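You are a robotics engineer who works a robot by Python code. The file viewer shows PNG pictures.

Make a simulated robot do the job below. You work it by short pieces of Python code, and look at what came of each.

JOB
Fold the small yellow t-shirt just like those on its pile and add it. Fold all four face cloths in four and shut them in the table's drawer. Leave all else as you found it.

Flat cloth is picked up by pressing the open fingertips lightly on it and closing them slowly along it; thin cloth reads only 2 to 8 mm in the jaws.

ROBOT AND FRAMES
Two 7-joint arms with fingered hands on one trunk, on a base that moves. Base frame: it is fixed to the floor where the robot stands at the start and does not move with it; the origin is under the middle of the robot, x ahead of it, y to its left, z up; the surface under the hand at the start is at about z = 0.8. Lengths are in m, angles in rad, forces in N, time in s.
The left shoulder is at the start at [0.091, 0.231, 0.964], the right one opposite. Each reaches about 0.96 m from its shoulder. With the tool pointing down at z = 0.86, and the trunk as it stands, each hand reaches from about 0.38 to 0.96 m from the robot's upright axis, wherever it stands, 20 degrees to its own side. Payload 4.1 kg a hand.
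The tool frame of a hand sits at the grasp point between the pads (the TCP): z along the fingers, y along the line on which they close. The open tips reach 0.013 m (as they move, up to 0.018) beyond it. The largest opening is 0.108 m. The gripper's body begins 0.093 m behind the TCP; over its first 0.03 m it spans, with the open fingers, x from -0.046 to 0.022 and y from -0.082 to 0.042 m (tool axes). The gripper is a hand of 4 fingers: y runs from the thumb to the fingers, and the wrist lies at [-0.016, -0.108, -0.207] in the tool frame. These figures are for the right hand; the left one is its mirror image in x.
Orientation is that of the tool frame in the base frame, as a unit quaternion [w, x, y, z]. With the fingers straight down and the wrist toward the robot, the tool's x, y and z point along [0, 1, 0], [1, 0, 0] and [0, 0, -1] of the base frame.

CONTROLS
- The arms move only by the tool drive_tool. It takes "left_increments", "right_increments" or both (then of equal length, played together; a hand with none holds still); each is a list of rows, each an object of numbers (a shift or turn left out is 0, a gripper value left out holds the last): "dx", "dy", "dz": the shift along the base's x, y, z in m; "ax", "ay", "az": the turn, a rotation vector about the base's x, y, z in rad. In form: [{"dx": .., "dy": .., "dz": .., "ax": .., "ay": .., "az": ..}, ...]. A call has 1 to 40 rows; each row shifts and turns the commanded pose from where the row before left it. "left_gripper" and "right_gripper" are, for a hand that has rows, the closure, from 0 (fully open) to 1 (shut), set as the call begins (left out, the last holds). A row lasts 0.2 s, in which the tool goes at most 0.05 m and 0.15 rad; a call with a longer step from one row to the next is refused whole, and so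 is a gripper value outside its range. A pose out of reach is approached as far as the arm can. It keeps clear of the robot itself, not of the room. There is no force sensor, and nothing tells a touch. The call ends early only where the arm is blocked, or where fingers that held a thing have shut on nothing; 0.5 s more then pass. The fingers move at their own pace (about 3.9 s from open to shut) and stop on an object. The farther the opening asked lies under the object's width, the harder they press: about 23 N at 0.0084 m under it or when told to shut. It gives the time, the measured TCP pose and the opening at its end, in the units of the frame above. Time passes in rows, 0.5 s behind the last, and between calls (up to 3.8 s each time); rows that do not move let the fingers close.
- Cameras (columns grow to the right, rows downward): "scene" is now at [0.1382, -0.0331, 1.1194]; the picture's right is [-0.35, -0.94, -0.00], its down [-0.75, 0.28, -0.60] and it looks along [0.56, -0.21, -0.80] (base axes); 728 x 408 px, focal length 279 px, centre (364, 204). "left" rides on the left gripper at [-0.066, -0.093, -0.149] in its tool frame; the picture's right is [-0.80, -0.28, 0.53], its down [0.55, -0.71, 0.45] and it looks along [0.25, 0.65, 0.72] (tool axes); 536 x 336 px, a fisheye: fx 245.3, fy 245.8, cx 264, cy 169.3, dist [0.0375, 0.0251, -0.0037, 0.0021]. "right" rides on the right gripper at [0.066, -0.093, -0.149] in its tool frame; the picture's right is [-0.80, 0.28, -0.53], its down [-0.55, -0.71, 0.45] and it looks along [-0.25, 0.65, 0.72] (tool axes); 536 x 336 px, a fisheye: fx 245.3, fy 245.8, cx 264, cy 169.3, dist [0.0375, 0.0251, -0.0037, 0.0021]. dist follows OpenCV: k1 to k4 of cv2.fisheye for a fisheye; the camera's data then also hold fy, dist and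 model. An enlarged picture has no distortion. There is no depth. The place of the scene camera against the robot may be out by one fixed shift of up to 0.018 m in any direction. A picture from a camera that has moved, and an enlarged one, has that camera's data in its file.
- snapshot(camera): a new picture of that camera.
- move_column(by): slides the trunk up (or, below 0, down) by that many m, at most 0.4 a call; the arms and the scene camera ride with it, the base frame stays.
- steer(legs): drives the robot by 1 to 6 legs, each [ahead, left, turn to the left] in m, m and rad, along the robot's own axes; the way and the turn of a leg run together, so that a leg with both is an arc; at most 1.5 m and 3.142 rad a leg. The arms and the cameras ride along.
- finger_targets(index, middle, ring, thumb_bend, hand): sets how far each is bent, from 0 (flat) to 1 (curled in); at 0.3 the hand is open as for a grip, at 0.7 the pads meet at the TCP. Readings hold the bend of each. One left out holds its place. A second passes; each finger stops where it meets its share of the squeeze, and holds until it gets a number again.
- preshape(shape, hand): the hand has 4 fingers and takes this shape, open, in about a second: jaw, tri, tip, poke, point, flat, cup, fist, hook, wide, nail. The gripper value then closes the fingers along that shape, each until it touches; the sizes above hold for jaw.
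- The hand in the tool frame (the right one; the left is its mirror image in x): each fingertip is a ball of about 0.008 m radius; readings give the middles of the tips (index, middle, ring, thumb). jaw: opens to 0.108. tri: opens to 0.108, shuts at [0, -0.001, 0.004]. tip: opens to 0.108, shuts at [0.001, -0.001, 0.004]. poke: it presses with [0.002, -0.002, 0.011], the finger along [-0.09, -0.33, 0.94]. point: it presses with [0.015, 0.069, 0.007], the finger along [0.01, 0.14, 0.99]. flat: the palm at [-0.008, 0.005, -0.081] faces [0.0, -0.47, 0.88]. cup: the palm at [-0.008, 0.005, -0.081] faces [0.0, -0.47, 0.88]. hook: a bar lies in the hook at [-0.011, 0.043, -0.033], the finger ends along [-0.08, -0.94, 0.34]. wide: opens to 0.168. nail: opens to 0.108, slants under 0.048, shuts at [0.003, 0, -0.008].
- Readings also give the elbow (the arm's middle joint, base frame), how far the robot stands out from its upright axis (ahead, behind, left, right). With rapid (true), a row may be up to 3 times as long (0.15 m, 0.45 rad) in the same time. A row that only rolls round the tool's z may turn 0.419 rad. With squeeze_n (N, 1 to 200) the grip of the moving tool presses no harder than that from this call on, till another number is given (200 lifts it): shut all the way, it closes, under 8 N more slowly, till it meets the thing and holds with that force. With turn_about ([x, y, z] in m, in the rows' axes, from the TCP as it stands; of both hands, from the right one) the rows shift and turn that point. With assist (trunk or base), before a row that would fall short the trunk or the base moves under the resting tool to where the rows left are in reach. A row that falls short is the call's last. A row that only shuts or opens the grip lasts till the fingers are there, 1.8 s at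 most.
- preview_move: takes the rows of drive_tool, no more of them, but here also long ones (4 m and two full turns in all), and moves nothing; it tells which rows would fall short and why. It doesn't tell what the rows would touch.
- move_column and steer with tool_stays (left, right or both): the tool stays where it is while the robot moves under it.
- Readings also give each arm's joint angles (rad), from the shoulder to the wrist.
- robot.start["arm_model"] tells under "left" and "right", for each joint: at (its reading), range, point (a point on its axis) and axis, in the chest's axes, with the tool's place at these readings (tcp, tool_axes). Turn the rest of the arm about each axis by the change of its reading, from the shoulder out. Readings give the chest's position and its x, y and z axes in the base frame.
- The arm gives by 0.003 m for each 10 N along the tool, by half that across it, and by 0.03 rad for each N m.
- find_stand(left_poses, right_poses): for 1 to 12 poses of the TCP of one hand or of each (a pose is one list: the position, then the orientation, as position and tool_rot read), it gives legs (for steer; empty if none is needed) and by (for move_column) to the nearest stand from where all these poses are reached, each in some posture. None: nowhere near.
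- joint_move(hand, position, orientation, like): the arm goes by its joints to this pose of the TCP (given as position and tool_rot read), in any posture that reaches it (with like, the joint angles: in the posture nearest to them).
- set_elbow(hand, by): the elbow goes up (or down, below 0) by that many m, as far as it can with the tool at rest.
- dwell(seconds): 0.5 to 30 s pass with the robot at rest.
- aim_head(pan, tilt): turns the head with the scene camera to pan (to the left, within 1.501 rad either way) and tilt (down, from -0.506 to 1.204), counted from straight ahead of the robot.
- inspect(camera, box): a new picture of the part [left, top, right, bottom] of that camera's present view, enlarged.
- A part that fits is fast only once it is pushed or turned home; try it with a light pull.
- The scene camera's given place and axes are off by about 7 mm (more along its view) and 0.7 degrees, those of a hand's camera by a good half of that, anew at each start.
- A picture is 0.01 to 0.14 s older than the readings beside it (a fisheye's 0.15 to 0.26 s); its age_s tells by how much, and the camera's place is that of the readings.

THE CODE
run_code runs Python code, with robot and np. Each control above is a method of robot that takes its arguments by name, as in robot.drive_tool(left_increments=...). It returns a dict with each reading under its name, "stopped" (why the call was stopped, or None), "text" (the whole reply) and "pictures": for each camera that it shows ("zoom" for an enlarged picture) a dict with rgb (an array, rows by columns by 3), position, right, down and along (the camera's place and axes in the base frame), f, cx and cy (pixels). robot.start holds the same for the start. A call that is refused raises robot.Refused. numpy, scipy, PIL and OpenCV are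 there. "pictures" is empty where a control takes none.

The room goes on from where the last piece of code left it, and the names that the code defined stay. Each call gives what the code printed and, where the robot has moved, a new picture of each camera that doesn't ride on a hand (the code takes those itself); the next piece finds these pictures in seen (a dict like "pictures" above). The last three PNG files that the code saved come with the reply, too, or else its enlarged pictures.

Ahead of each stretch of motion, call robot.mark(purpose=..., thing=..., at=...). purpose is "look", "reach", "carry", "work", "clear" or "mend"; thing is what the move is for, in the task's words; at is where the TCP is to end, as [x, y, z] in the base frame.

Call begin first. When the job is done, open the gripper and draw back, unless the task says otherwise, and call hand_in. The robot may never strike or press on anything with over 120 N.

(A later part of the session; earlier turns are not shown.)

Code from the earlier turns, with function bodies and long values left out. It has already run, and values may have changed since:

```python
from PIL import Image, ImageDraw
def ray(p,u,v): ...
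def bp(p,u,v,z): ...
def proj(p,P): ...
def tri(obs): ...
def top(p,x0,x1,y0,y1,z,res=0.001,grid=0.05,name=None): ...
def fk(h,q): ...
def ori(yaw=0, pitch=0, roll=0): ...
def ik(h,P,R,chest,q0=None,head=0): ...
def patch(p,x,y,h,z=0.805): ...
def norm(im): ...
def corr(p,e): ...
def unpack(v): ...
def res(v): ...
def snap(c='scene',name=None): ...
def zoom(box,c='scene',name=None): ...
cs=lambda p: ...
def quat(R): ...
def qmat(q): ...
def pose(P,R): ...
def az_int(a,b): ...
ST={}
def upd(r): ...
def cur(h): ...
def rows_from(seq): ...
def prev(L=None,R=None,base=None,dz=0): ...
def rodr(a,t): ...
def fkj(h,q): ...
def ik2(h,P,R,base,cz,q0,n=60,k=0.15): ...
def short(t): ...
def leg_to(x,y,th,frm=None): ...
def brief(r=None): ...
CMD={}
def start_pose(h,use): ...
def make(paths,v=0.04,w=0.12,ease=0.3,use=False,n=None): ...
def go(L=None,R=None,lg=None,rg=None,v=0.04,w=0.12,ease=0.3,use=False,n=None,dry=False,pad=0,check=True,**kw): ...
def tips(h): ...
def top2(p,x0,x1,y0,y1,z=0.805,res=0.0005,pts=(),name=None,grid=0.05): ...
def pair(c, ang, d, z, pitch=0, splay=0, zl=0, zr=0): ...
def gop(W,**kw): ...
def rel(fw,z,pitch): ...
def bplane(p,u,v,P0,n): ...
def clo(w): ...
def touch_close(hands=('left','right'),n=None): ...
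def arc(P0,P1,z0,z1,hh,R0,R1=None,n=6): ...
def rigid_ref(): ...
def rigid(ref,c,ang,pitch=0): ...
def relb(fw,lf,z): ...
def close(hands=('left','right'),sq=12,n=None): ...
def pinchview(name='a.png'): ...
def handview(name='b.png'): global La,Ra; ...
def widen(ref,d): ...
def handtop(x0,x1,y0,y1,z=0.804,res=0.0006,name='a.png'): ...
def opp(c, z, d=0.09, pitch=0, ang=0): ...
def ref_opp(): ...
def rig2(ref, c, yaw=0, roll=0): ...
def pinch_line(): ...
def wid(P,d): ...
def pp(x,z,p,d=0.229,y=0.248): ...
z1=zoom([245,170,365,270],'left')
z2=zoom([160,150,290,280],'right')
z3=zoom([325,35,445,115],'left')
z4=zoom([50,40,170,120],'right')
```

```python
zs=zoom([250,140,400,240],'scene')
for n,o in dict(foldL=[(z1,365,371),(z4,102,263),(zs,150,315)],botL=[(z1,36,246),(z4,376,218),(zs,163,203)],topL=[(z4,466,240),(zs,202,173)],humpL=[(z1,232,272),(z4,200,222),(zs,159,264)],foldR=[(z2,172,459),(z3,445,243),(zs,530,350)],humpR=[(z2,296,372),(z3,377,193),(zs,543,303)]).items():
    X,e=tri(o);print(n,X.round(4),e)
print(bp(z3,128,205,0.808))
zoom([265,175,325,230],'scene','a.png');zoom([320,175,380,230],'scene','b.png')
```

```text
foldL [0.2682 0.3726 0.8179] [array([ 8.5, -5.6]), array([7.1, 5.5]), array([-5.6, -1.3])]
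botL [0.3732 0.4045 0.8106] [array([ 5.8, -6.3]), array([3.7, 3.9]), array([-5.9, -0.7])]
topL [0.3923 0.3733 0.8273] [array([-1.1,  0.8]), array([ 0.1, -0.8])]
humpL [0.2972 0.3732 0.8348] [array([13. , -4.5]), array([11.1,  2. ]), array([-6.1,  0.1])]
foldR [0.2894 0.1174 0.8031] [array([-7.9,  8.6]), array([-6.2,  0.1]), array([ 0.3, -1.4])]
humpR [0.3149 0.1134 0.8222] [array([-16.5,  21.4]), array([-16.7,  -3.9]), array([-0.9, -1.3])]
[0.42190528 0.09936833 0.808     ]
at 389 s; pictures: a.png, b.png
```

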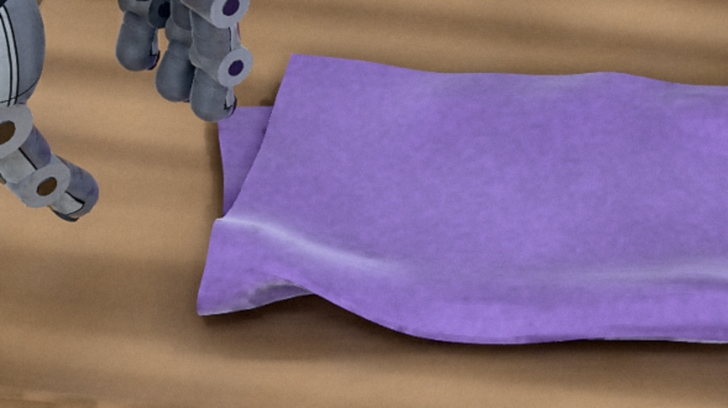

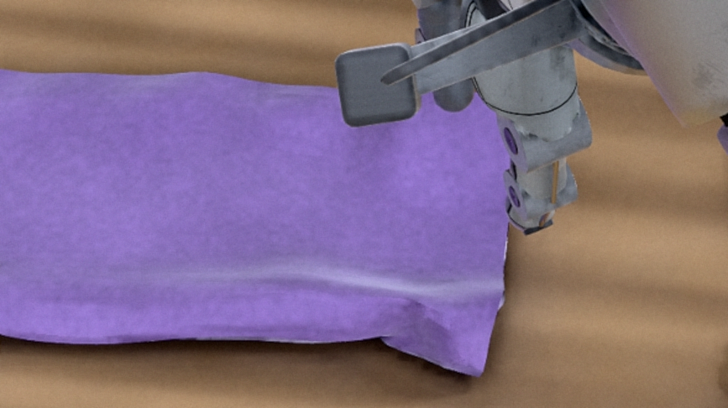

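```python
robot.mark(purpose='mend',thing='purple face cloth',at=[0.30,0.355,0.817])
go(L=[((0.325,0.355,0.862),ori(-22,0)),((0.335,0.343,0.838),ori(-20))],R=[((0.34,0.135,0.865),ori(22,0)),((0.347,0.15,0.838),ori(20))],lg=1,rg=1,n=7)
go(L=[((0.335,0.343,0.8175),ori(-20))],R=[((0.347,0.15,0.8175),ori(20))],v=0.012)
brief();handview();handtop(0.24,0.48,0.06,0.44,z=0.807,res=0.0006,name='a.png')
```

```text
t 391.5 stopped None base [-0.2974, 0.042, 0.142] chest z 1.2338
  left [0.334  0.3429 0.8185] ypr [-19.6  -0.3   0. ] w 0.0 bend [0.7, 0.71, 0.71, 0.71] q [1.23, 1.02, -1.85, 1.76, 0.49, -0.46, 1.29]
  right [0.347  0.1494 0.8194] ypr [20.   0.4  0. ] w 0.0 bend [0.7, 0.71, 0.71, 0.7] q [1.46, 0.51, -2.0, 1.71, 0.52, -0.9, 1.95]
at 392 s; pictures: scene, b.png, a.png
```

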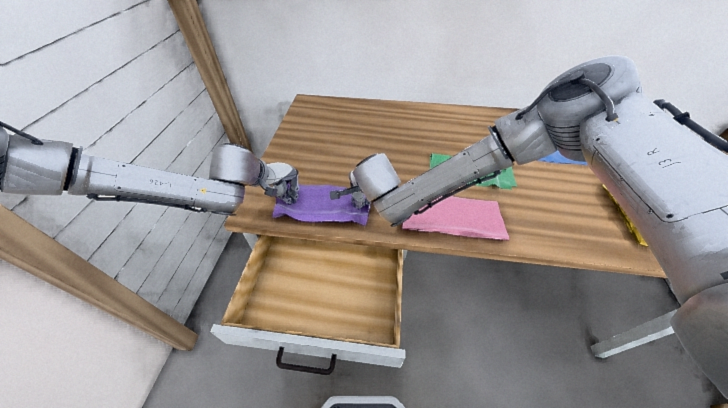

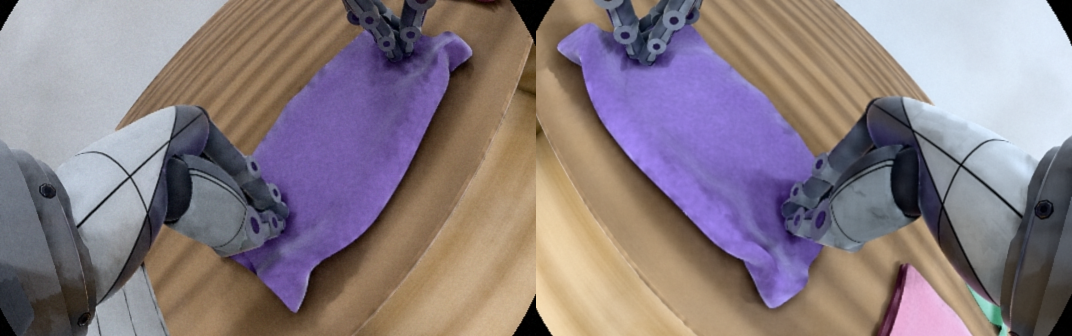

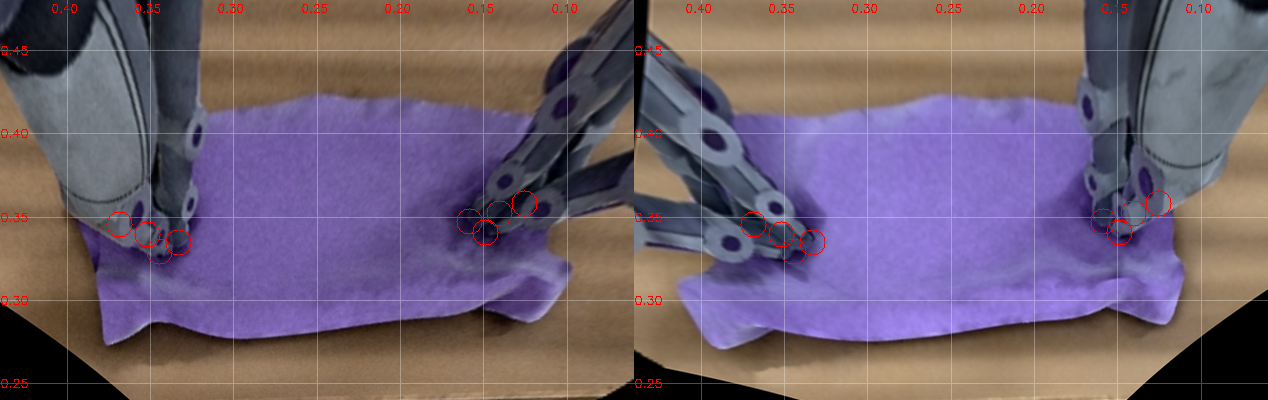

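```python
z1=zoom([330,10,490,110],'left');z2=zoom([10,10,170,110],'right');Image.fromarray(np.hstack([z1['rgb'],z2['rgb']])).save('a.png')
z3=zoom([210,220,330,325],'left');z4=zoom([190,220,310,325],'right');Image.fromarray(np.hstack([z3['rgb'],z4['rgb']])).save('b.png')
zoom([260,165,385,235],'scene','c.png')
```

```text
at 392 s; pictures: a.png, b.png, c.png
```

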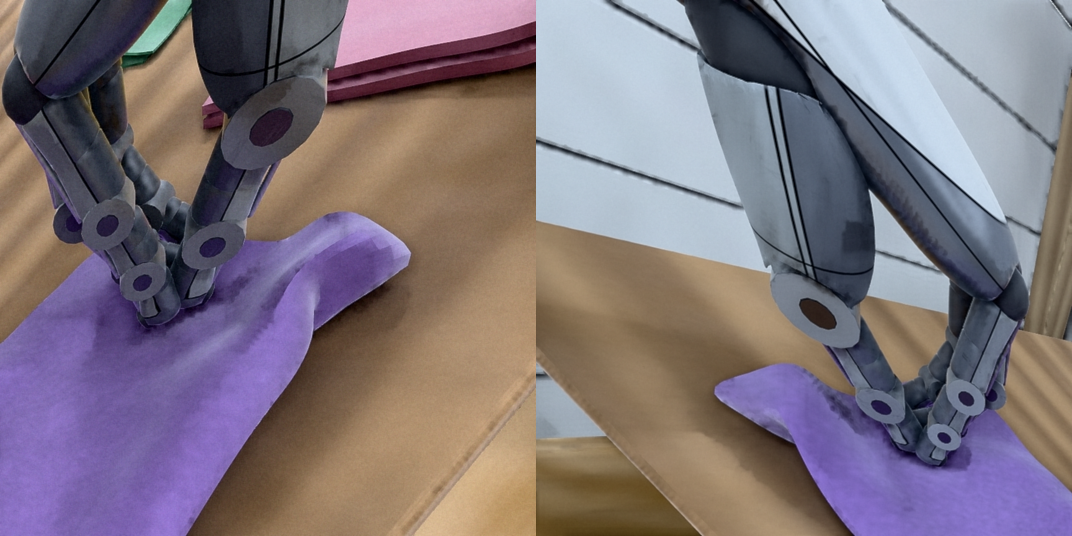

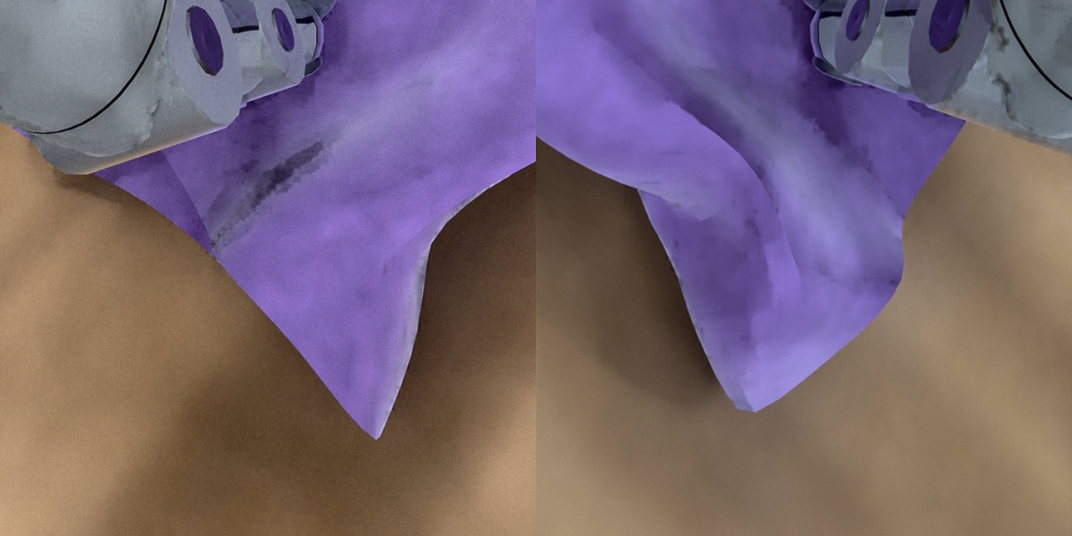

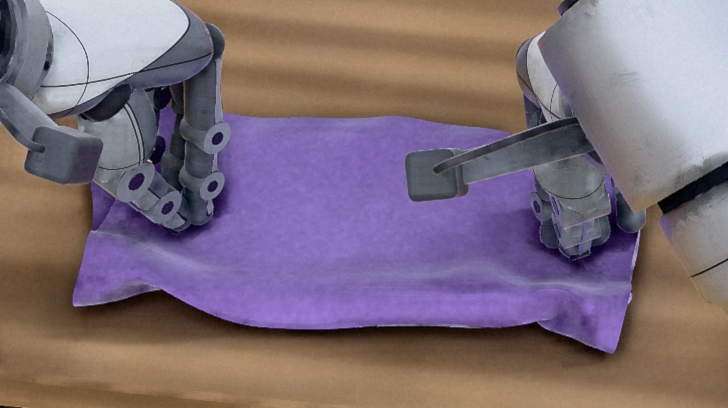

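```python
go(L=[((0.305,0.354,0.8175),ori(-20))],R=[((0.335,0.156,0.818),ori(20))],v=0.008)
brief();handview();handtop(0.22,0.46,0.06,0.44,z=0.807,res=0.0006,name='a.png');zoom([260,165,385,235],'scene','c.png')
```

```text
t 393.3 stopped None base [-0.2974, 0.042, 0.142] chest z 1.2346
  left [0.3061 0.3537 0.8179] ypr [-20.1   0.1  -0.1] w 0.0 bend [0.69, 0.72, 0.72, 0.72] q [1.19, 1.08, -1.84, 1.83, 0.4, -0.47, 1.33]
  right [0.3359 0.1554 0.8182] ypr [19.8 -0.1  0.1] w 0.0 bend [0.7, 0.72, 0.72, 0.7] q [1.46, 0.49, -2.0, 1.73, 0.52, -0.92, 1.96]
at 393 s; pictures: scene, b.png, a.png, c.png
```

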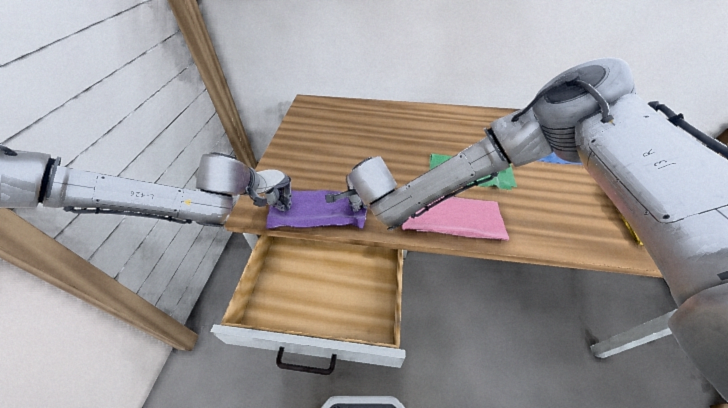

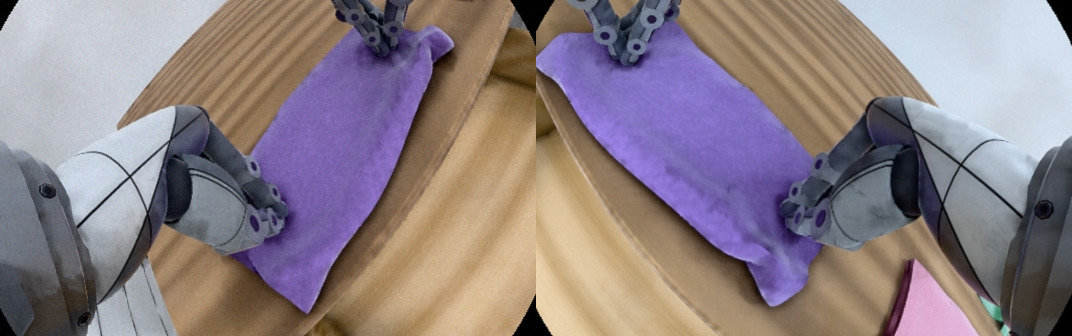

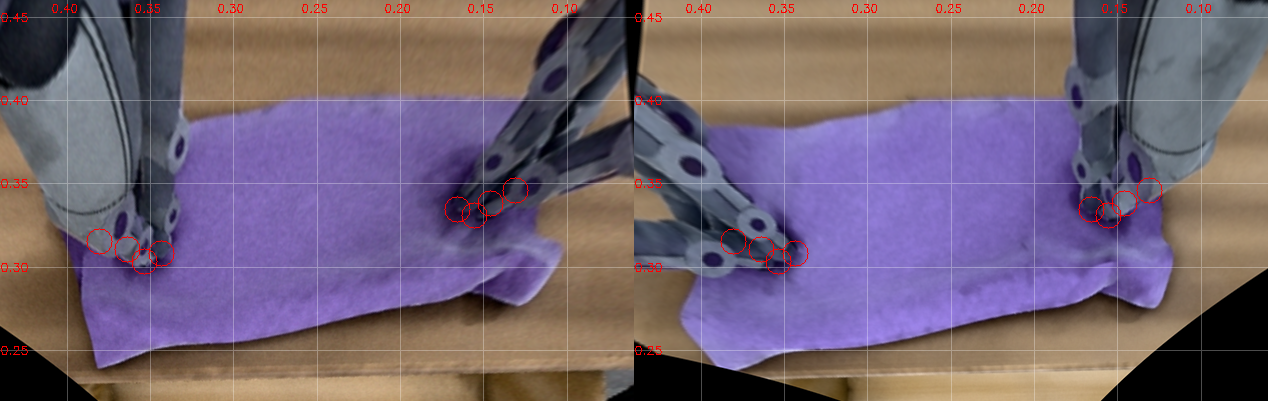

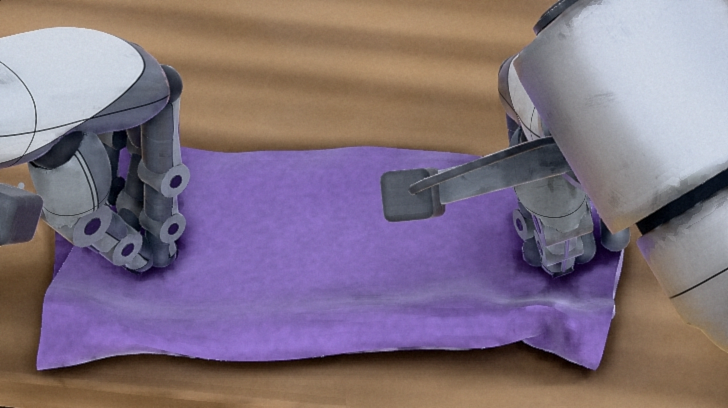

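```python
go(L=[((0.306,0.354,0.84),ori(-20)),((0.30,0.385,0.89),ori(-40))],R=[((0.336,0.155,0.84),ori(20)),((0.35,0.125,0.89),ori(45))],lg=clo(0.035),rg=clo(0.035),v=0.025)
brief();handview();handtop(0.22,0.46,0.06,0.44,z=0.807,res=0.0006,name='a.png');zs=zoom([260,165,385,235],'scene','c.png')
```

```text
t 395.0 stopped None base [-0.2974, 0.042, 0.142] chest z 1.2353
  left [0.2995 0.3856 0.8882] ypr [-40.2   0.3   0. ] w 0.0363 bend [0.57, 0.57, 0.57, 0.57] q [1.59, 1.15, -2.25, 1.85, 0.72, -0.04, 0.92]
  right [0.3494 0.125  0.8895] ypr [45.  -0.2 -0.1] w 0.0348 bend [0.57, 0.57, 0.57, 0.57] q [1.6, 0.69, -2.05, 1.82, 0.55, -0.53, 1.58]
at 395 s; pictures: scene, b.png, a.png, c.png
```

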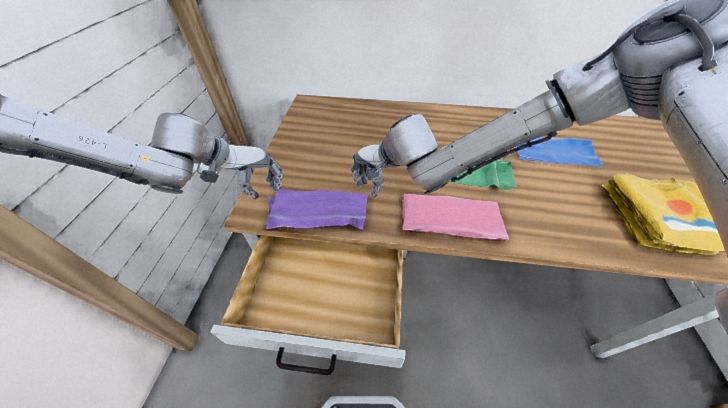

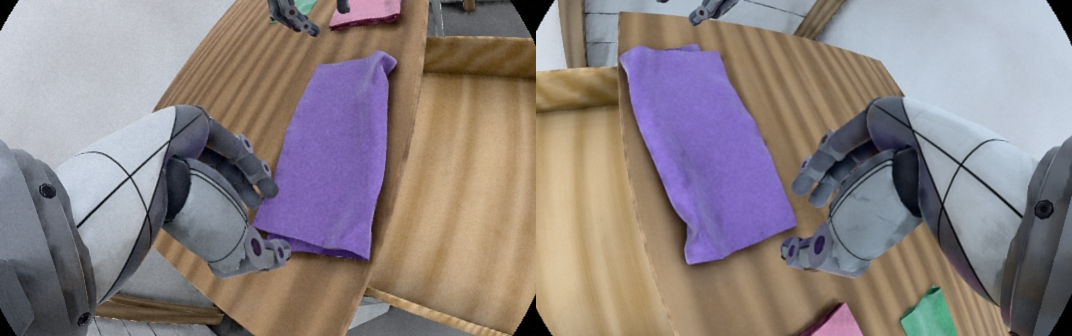

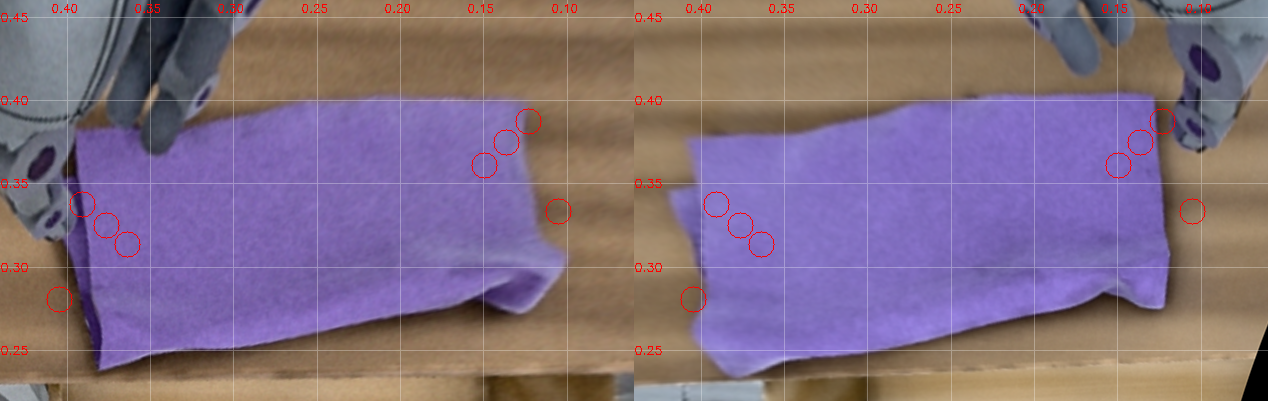

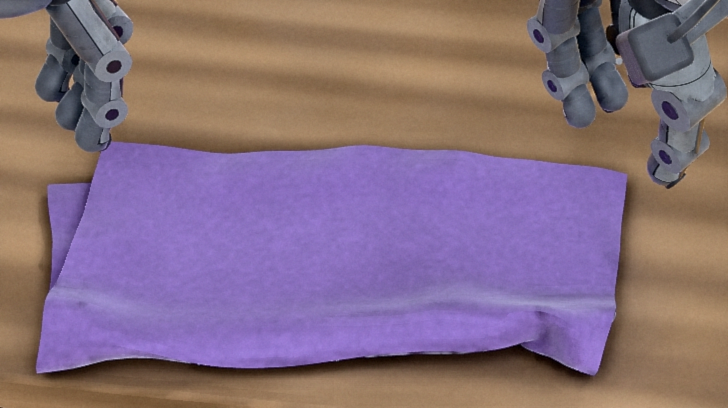

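```python
z1=zoom([140,200,280,280],'right');z2=zoom([245,200,385,280],'left');Image.fromarray(np.hstack([z1['rgb'],z2['rgb']])).save('a.png')
z3=zoom([170,60,280,240],'right');z4=zoom([255,50,365,220],'left');Image.fromarray(np.hstack([z3['rgb'],z4['rgb']])).save('b.png')
for u,v in[(48,184),(104,141),(627,174),(37,373),(598,376)]: print(bp(zs,u,v,0.806).round(4))
```

```text
[0.3488 0.4153 0.806 ]
[0.3817 0.3978 0.806 ]
[0.4    0.1277 0.806 ]
[0.2366 0.3773 0.806 ]
[0.2738 0.1234 0.806 ]
at 395 s; pictures: a.png, b.png
```

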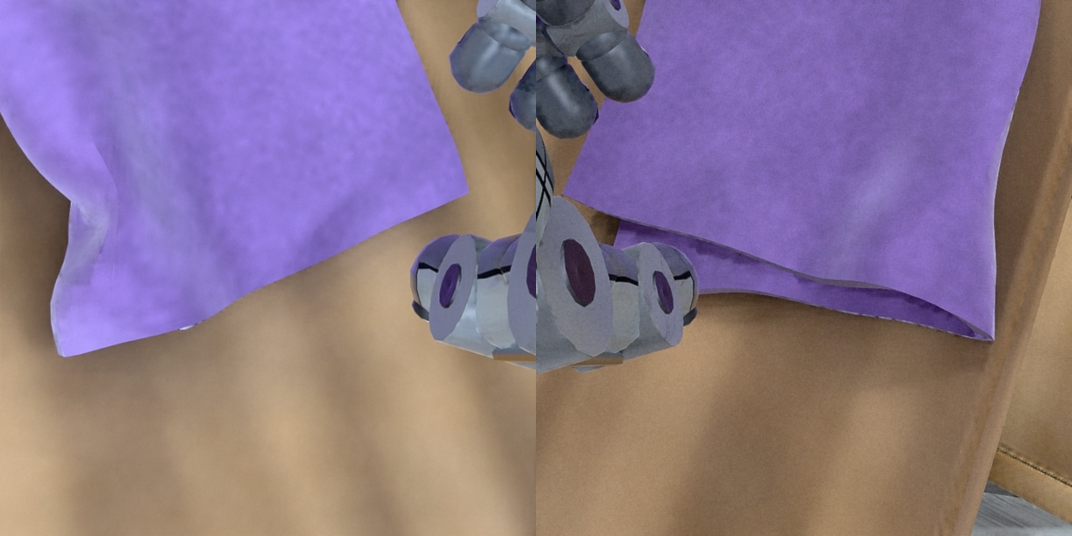

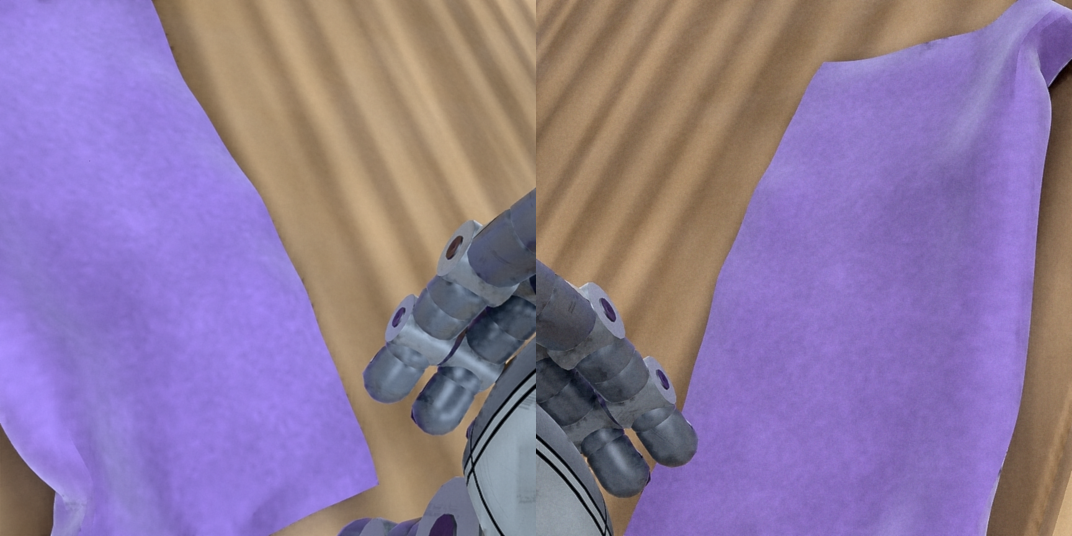

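```python
robot.mark(purpose='mend',thing='purple face cloth',at=[0.371,0.386,0.812])
L=[((0.24,0.40,0.885),ori(-65)),((0.205,0.395,0.87),ori(-82))]
R=[((0.375,0.27,0.88),ori(72)),((0.371,0.386,0.836),ori(92))]
go(L=L,R=R,lg=clo(0.03),rg=clo(0.03),v=0.035)
brief();handview();handtop(0.20,0.46,0.22,0.48,z=0.807,res=0.0005,name='a.png')
```

```text
Traceback (most recent call last):
  File "code148", line 4, in <module>
    go(L=L,R=R,lg=clo(0.03),rg=clo(0.03),v=0.035)
    ~~^^^^^^^^^^^^^^^^^^^^^^^^^^^^^^^^^^^^^^^^^^^
  File "code16", line 38, in go
    if 'every row is in reach' not in t: raise RuntimeError(t)
                                         ^^^^^^^^^^^^^^^^^^^^^
RuntimeError: right hand would fall short: row 8, 9 (row 8: joint 3 at its end (1 is at the shoulder); short by 0.012 m and 0.035 rad; the last pose is in reach with the trunk moved by -0.15 m; with assist the robot looks for a place from which
at 395 s; pictures: scene
```

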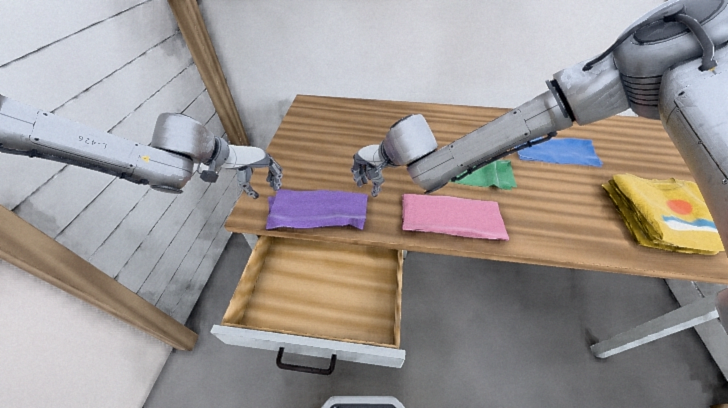

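```python
for yaw in(70,80,92):
    for base,dz in[(None,0),((-0.297,0.042,0.142),-0.06),((-0.297,0.042,0.142),-0.12),((-0.297,0.12,0.142),0),((-0.297,0.042,0.25),0),((-0.297,0.12,0.25),0)]:
        R=[((0.375,0.27,0.88),ori(min(72,yaw-10))),((0.371,0.386,0.836),ori(yaw)),((0.371,0.386,0.811),ori(yaw))]
        print(yaw,base,dz,short(prev(R=R,base=base,dz=dz))[:150])
```

```text
70 None 0 every row is in reach
70 (-0.297, 0.042, 0.142) -0.06 every row is in reach
70 (-0.297, 0.042, 0.142) -0.12 every row is in reach
70 (-0.297, 0.12, 0.142) 0 every row is in reach
70 (-0.297, 0.042, 0.25) 0 every row is in reach
70 (-0.297, 0.12, 0.25) 0 every row is in reach
80 None 0 right hand would fall short: row 2, 3 (row 2: joint 3 at its end (1 is at the shoulder); short by 0.018 m and 0.017 rad; the last pose is in reach wit
80 (-0.297, 0.042, 0.142) -0.06 every row is in reach
80 (-0.297, 0.042, 0.142) -0.12 every row is in reach
80 (-0.297, 0.12, 0.142) 0 every row is in reach
80 (-0.297, 0.042, 0.25) 0 every row is in reach
80 (-0.297, 0.12, 0.25) 0 every row is in reach
92 None 0 right hand would fall short: row 2, 3 (row 2: joint 3 at its end (1 is at the shoulder); short by 0.036 m and 0.105 rad; the last pose is in reach wit
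92 (-0.297, 0.042, 0.142) -0.06 right hand would fall short: row 2, 3 (row 2: joint 3 at its end (1 is at the shoulder); short by 0.019 m and 0.052 rad; the last pose is in reach wit
92 (-0.297, 0.042, 0.142) -0.12 right hand would fall short: row 3 (row 3: the arm is stretched; short by 0.016 m and 0.0 rad; the last pose is in reach with the trunk moved by -0.05
92 (-0.297, 0.12, 0.142) 0 every row is in reach
92 (-0.297, 0.042, 0.25) 0 right hand would fall short: row 3 (row 3: the arm is stretched; short by 0.009 m and 0.0 rad; the last pose is in reach with the trunk moved by -0.05
92 (-0.297, 0.12, 0.25) 0 every row is in reach
at 395 s; pictures: scene
```

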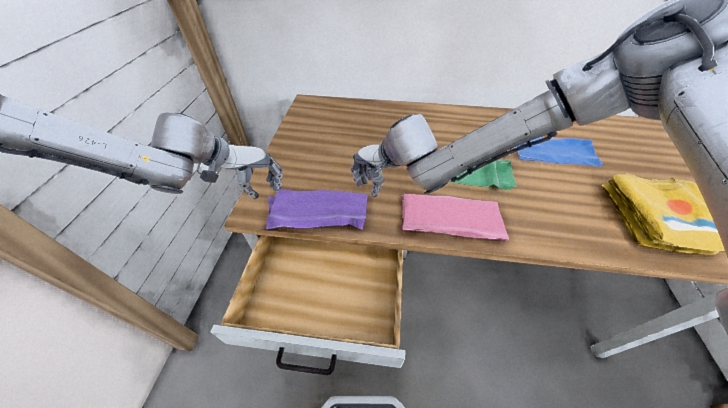

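```python
robot.mark(purpose='mend',thing='purple face cloth',at=[0.371,0.386,0.812])
upd(robot.steer(legs=[leg_to(-0.297,0.13,0.142)]));CMD.clear();brief()
L=[((0.24,0.43,0.885),ori(-65)),((0.205,0.40,0.87),ori(-82))]
R=[((0.372,0.31,0.875),ori(72)),((0.371,0.386,0.836),ori(92))]
go(L=L,R=R,lg=clo(0.03),rg=clo(0.03),v=0.035)
brief();handview();handtop(0.20,0.46,0.22,0.48,z=0.807,res=0.0005,name='a.png')
```

```text
t 396.7 stopped None base [-0.2987, 0.1278, 0.145] chest z 1.2353
  left [0.299  0.4726 0.8885] ypr [-40.1  -0.3  -0. ] w 0.0363 bend [0.57, 0.57, 0.57, 0.57] q [1.6, 1.15, -2.26, 1.85, 0.72, -0.05, 0.92]
  right [0.3488 0.2127 0.889 ] ypr [45.  -0.2  0.2] w 0.0348 bend [0.57, 0.57, 0.57, 0.57] q [1.6, 0.69, -2.05, 1.82, 0.55, -0.53, 1.58]
t 399.0 stopped None base [-0.2987, 0.1276, 0.145] chest z 1.2349
  left [0.2043 0.4    0.8705] ypr [-81.9   0.2   0.2] w 0.0282 bend [0.59, 0.59, 0.59, 0.59] q [1.74, 1.0, -2.54, 1.91, 0.44, 0.33, 0.7]
  right [0.3711 0.3869 0.8355] ypr [91.9 -0.   0. ] w 0.0294 bend [0.59, 0.59, 0.59, 0.59] q [1.63, 0.04, -2.54, 0.8, 0.57, 0.59, 1.45]
at 399 s; pictures: scene, b.png, a.png
```

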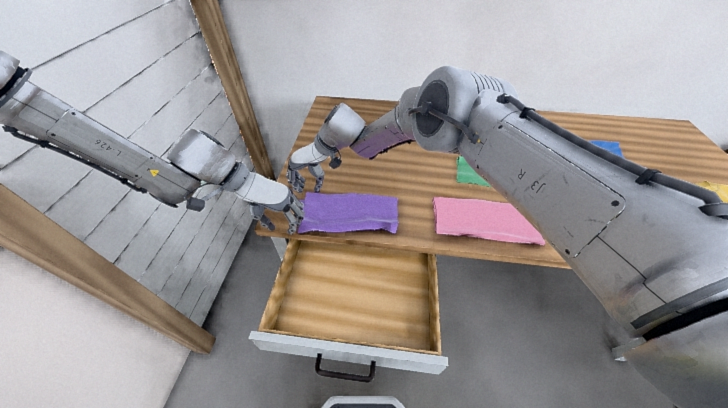

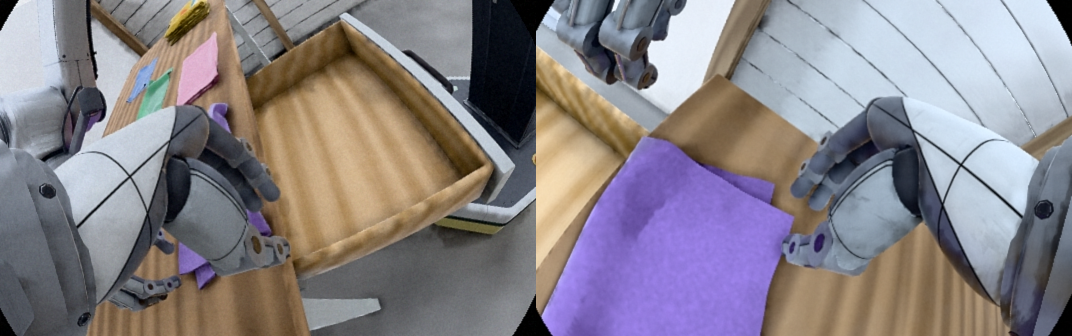

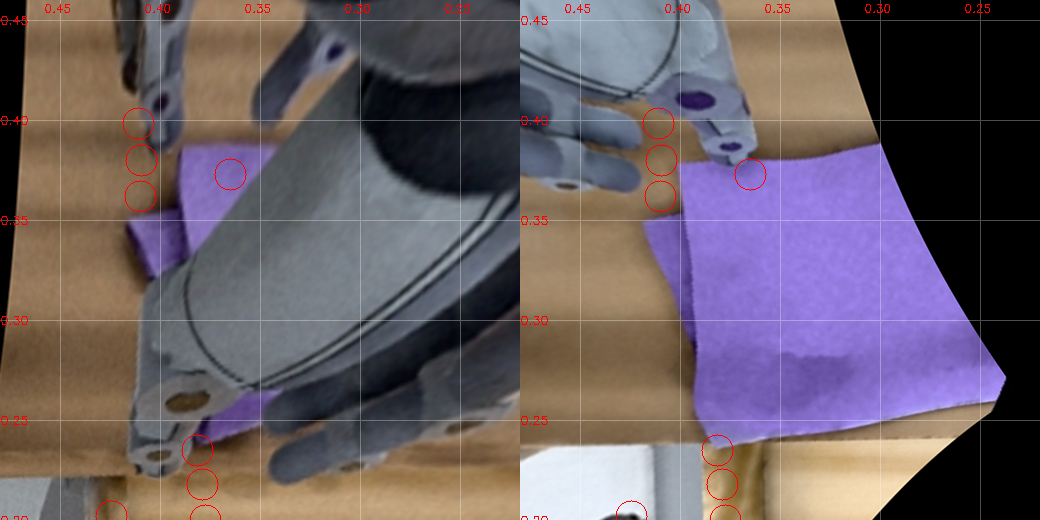

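```python
go(R=[((0.369,0.385,0.8115),ori(92))],v=0.012)
close(['right'],sq=12)
brief();handview();z=zoom([170,130,350,300],'right','a.png');zoom([275,150,345,215],'scene','c.png')
```

```text
t 402.1 stopped None base [-0.2987, 0.1276, 0.145] chest z 1.2353
  left [0.2043 0.4003 0.8706] ypr [-81.9   0.2   0.2] w 0.0282 bend [0.59, 0.59, 0.59, 0.59] q [1.74, 1.0, -2.54, 1.91, 0.44, 0.34, 0.7]
  right [0.3702 0.3845 0.8147] ypr [91.8 -0.2 -0.1] w 0.0 bend [0.71, 0.72, 0.72, 0.64] q [1.55, 0.04, -2.49, 0.71, 0.46, 0.6, 1.5]
at 402 s; pictures: scene, b.png, a.png, c.png
```

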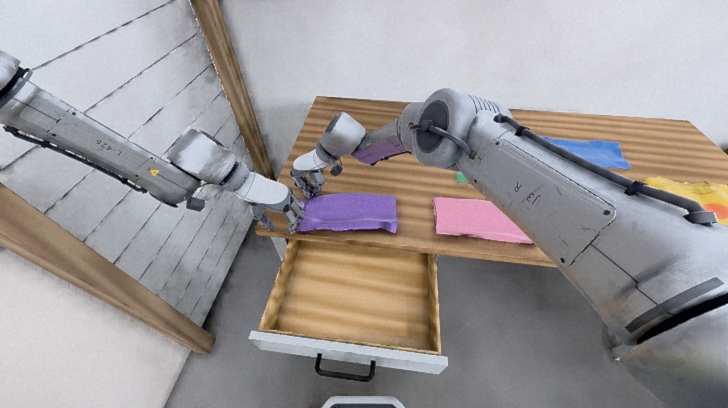

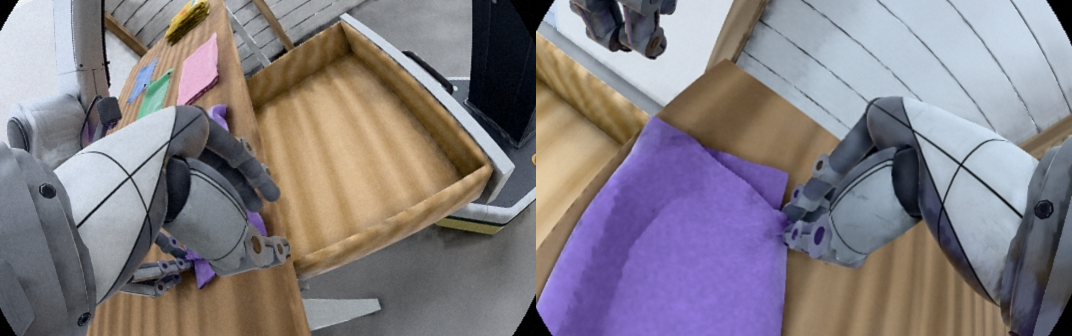

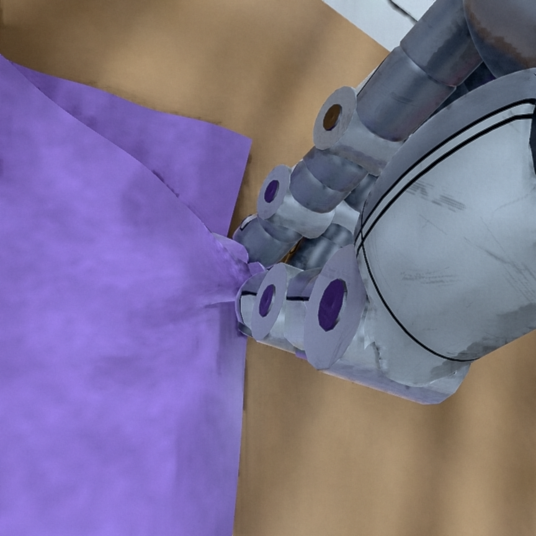

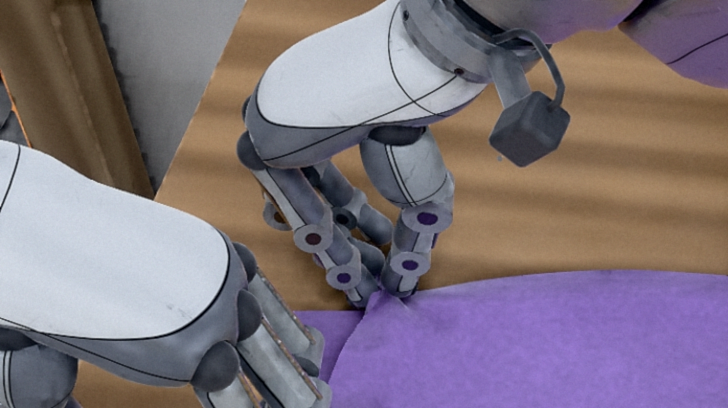

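```python
go(R=[((0.362,0.386,0.828),ori(93)),((0.312,0.392,0.832),ori(96))],v=0.015)
handview('c.png')
go(R=[((0.34,0.394,0.824),ori(96))],v=0.012)
brief();handview();handtop(0.20,0.46,0.22,0.48,z=0.807,res=0.0005,name='a.png')
```

```text
t 405.0 stopped None base [-0.2987, 0.1276, 0.145] chest z 1.2353
  left [0.2047 0.4002 0.8699] ypr [-81.9   0.2   0.2] w 0.0282 bend [0.59, 0.59, 0.59, 0.59] q [1.74, 1.0, -2.54, 1.91, 0.44, 0.33, 0.69]
  right [0.3405 0.394  0.8238] ypr [95.8 -0.   0. ] w 0.0 bend [0.71, 0.71, 0.72, 0.67] q [1.54, 0.1, -2.27, 0.79, 0.11, 0.57, 1.61]
at 405 s; pictures: scene, c.png, b.png, a.png
```

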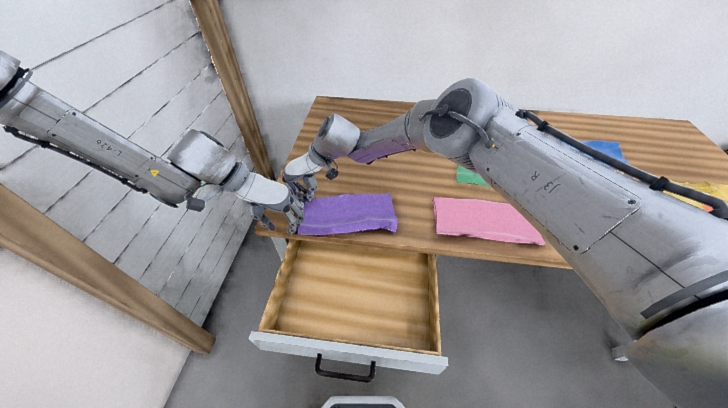

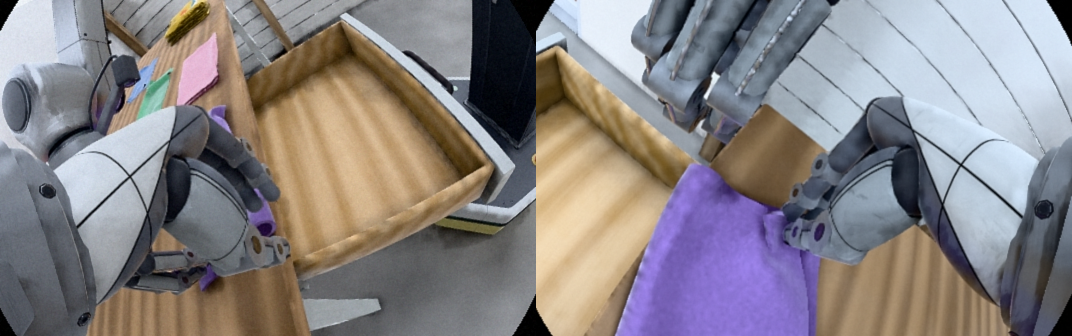

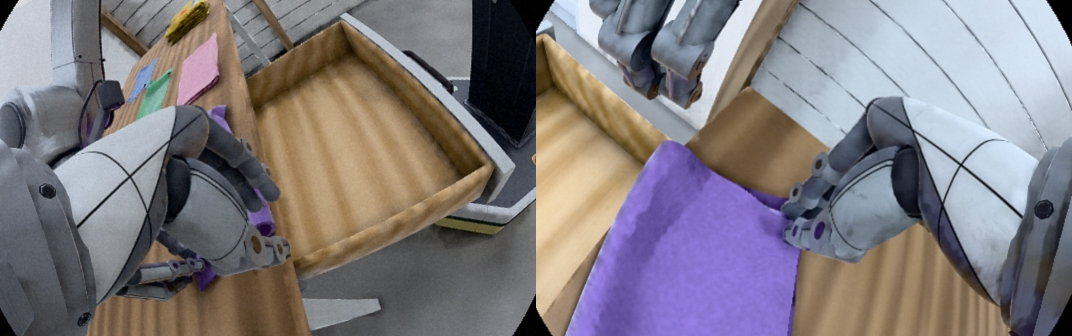

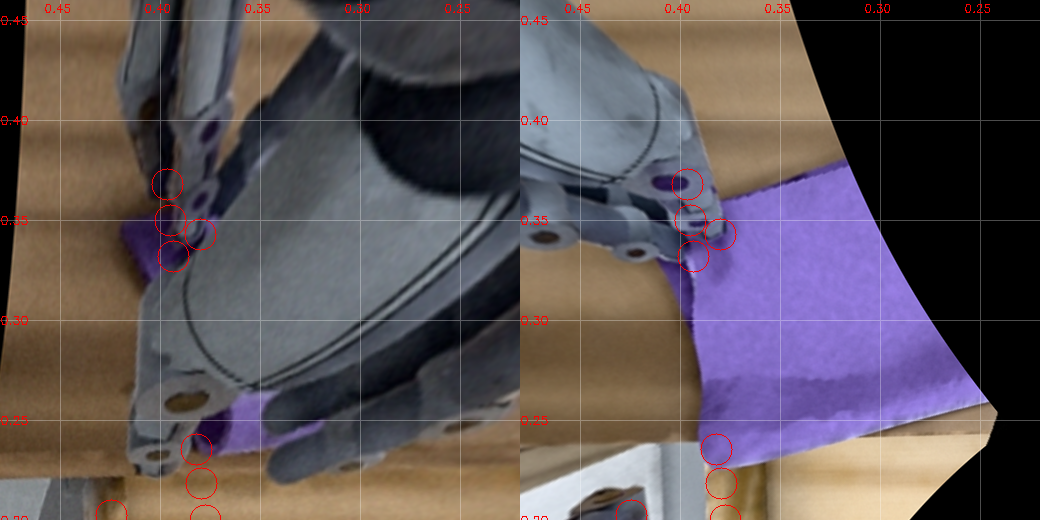

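```python
go(R=[((0.34,0.40,0.822),ori(96))],rg=clo(0.036),n=4,ease=0)
robot.mark(purpose='reach',thing='purple face cloth',at=[0.335,0.40,0.812])
go(R=[((0.339,0.408,0.835),ori(98)),((0.338,0.404,0.846),ori(99))],L=[((0.225,0.39,0.858),ori(-80)),((0.246,0.382,0.846),ori(-78))],lg=clo(0.036),v=0.015)
brief();handview();handtop(0.20,0.46,0.22,0.48,z=0.807,res=0.0005,name='a.png');zoom([270,165,410,245],'scene','c.png')
```

```text
t 407.6 stopped None base [-0.2987, 0.1276, 0.145] chest z 1.2356
  left [0.2459 0.3814 0.8458] ypr [-78.2  -0.1   0. ] w 0.0333 bend [0.57, 0.57, 0.57, 0.58] q [1.67, 0.9, -2.48, 1.79, 0.51, 0.32, 0.74]
  right [0.3388 0.4038 0.8465] ypr [99.3 -0.2  0. ] w 0.0369 bend [0.57, 0.57, 0.57, 0.56] q [1.54, 0.09, -2.2, 0.72, -0.02, 0.67, 1.66]
at 408 s; pictures: scene, b.png, a.png, c.png
```

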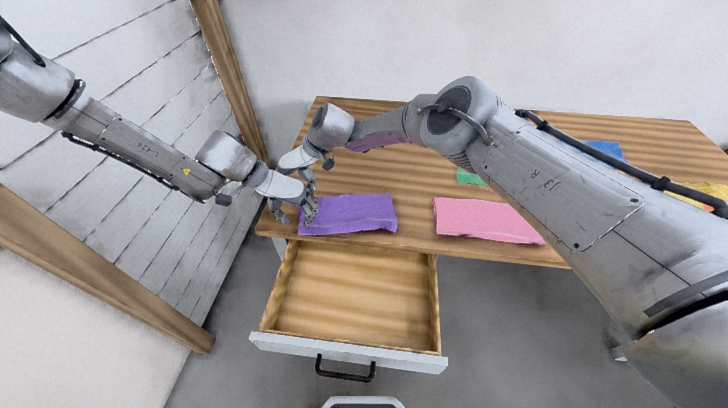

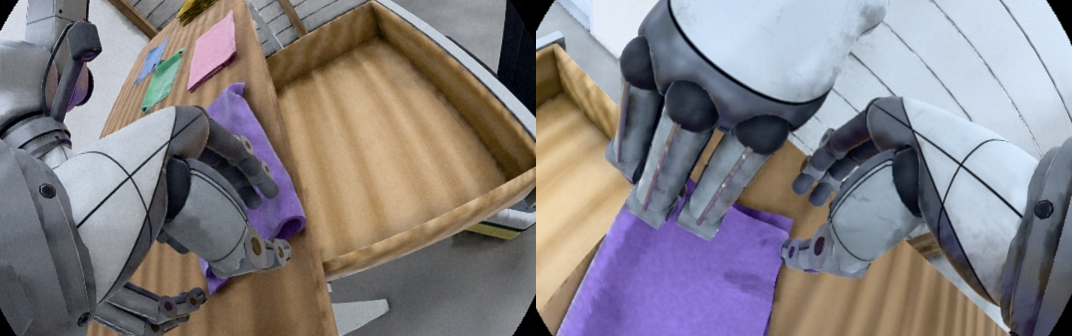

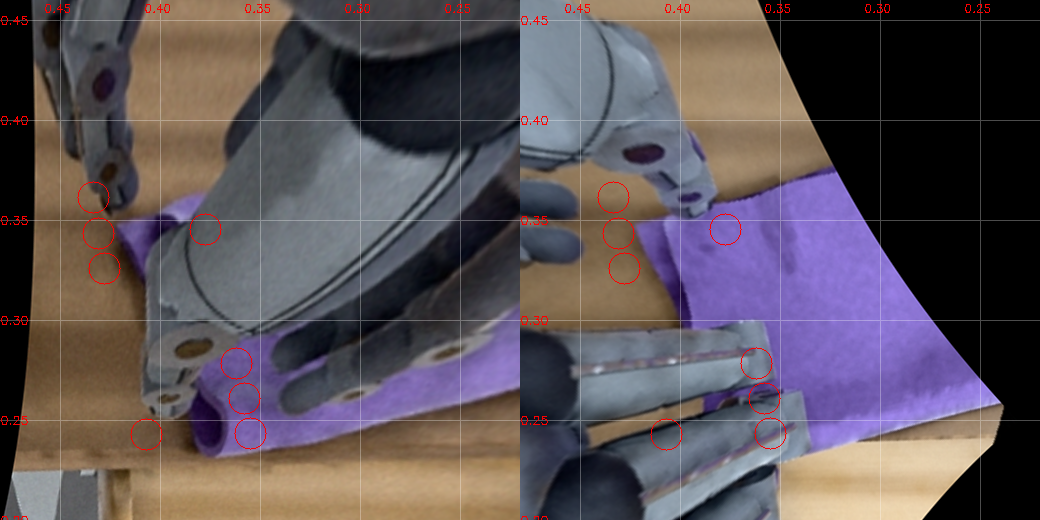

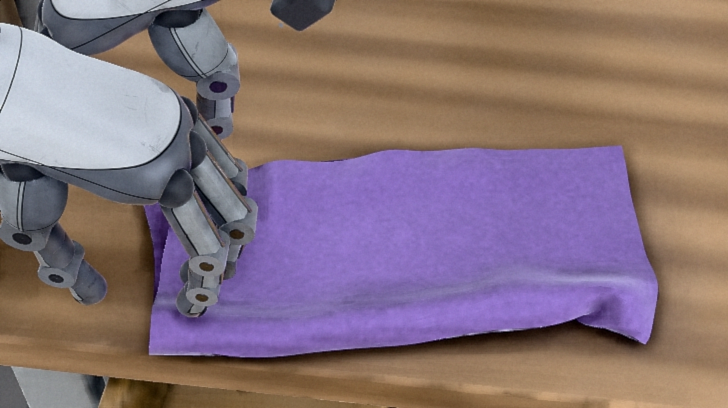

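```python
go(L=[((0.251,0.379,0.8125),ori(-80))],R=[((0.339,0.403,0.8125),ori(99))],v=0.014)
close(sq=13)
brief();handview();pinchview('a.png');zoom([275,180,335,240],'scene','c.png')
```

```text
t 411.1 stopped None base [-0.2987, 0.1276, 0.145] chest z 1.2357
  left [0.2516 0.3772 0.8168] ypr [-80.2   0.4  -0.2] w 0.0018 bend [0.68, 0.68, 0.7, 0.7] q [1.6, 0.85, -2.46, 1.69, 0.51, 0.36, 0.71]
  right [0.3398 0.4023 0.8167] ypr [98.8 -0.1  0. ] w 0.0 bend [0.71, 0.71, 0.71, 0.63] q [1.46, 0.04, -2.22, 0.6, 0.0, 0.7, 1.64]
at 411 s; pictures: scene, b.png, a.png, c.png
```

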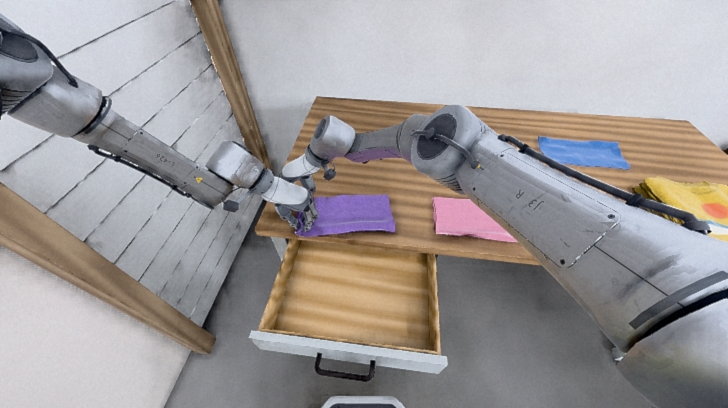

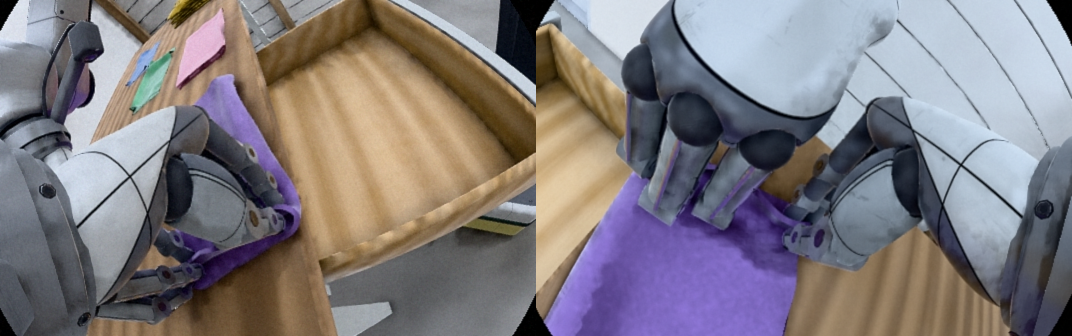

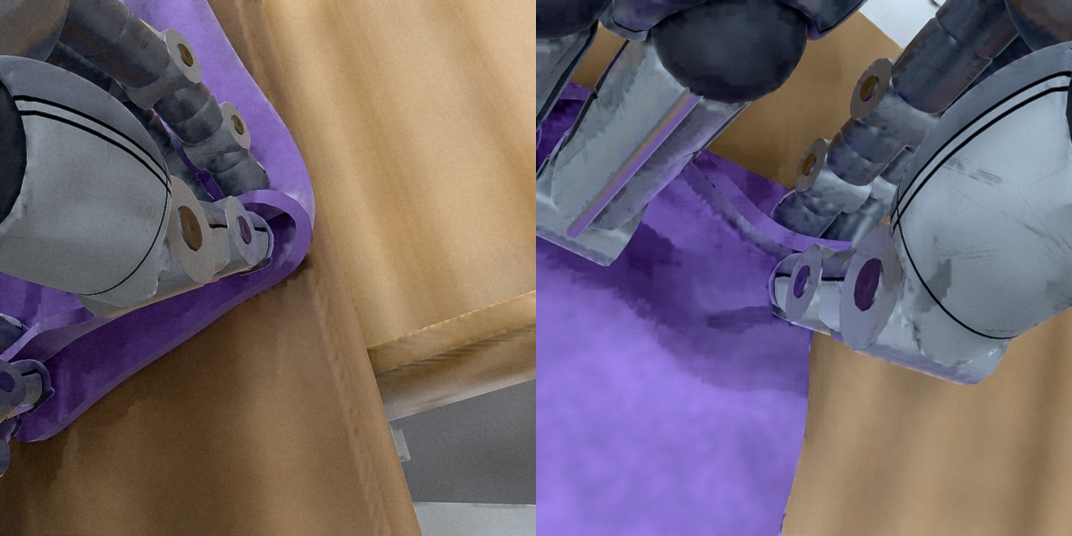

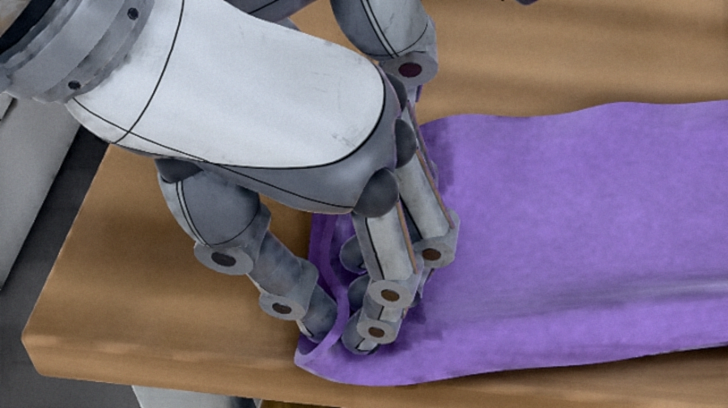

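```python
handtop(0.20,0.42,0.30,0.50,z=0.805,res=0.0004,name='a.png')
zoom([140,220,260,310],'left','b.png')
print(tips('left').round(4),tips('right').round(4))
for p in(-6,-9):
    for dz in(0,-0.05):
        print(p,dz,short(prev(R=[((0.337,0.412,0.83),ori(99,p)),((0.337,0.412,0.811),ori(99,p))],base=tuple(ST['robot x, y, heading']),dz=dz))[:200])
```

```text
[[0.2451 0.3639 0.8133]
 [0.2642 0.3668 0.8131]
 [0.2819 0.375  0.8166]
 [0.2493 0.3809 0.8138]] [[0.3325 0.3997 0.8128]
 [0.3479 0.4061 0.8119]
 [0.3667 0.4066 0.8157]
 [0.3439 0.3851 0.8144]]
-6 0 every row is in reach
-6 -0.05 every row is in reach
-9 0 every row is in reach
-9 -0.05 every row is in reach
at 411 s; pictures: scene, a.png, b.png
```

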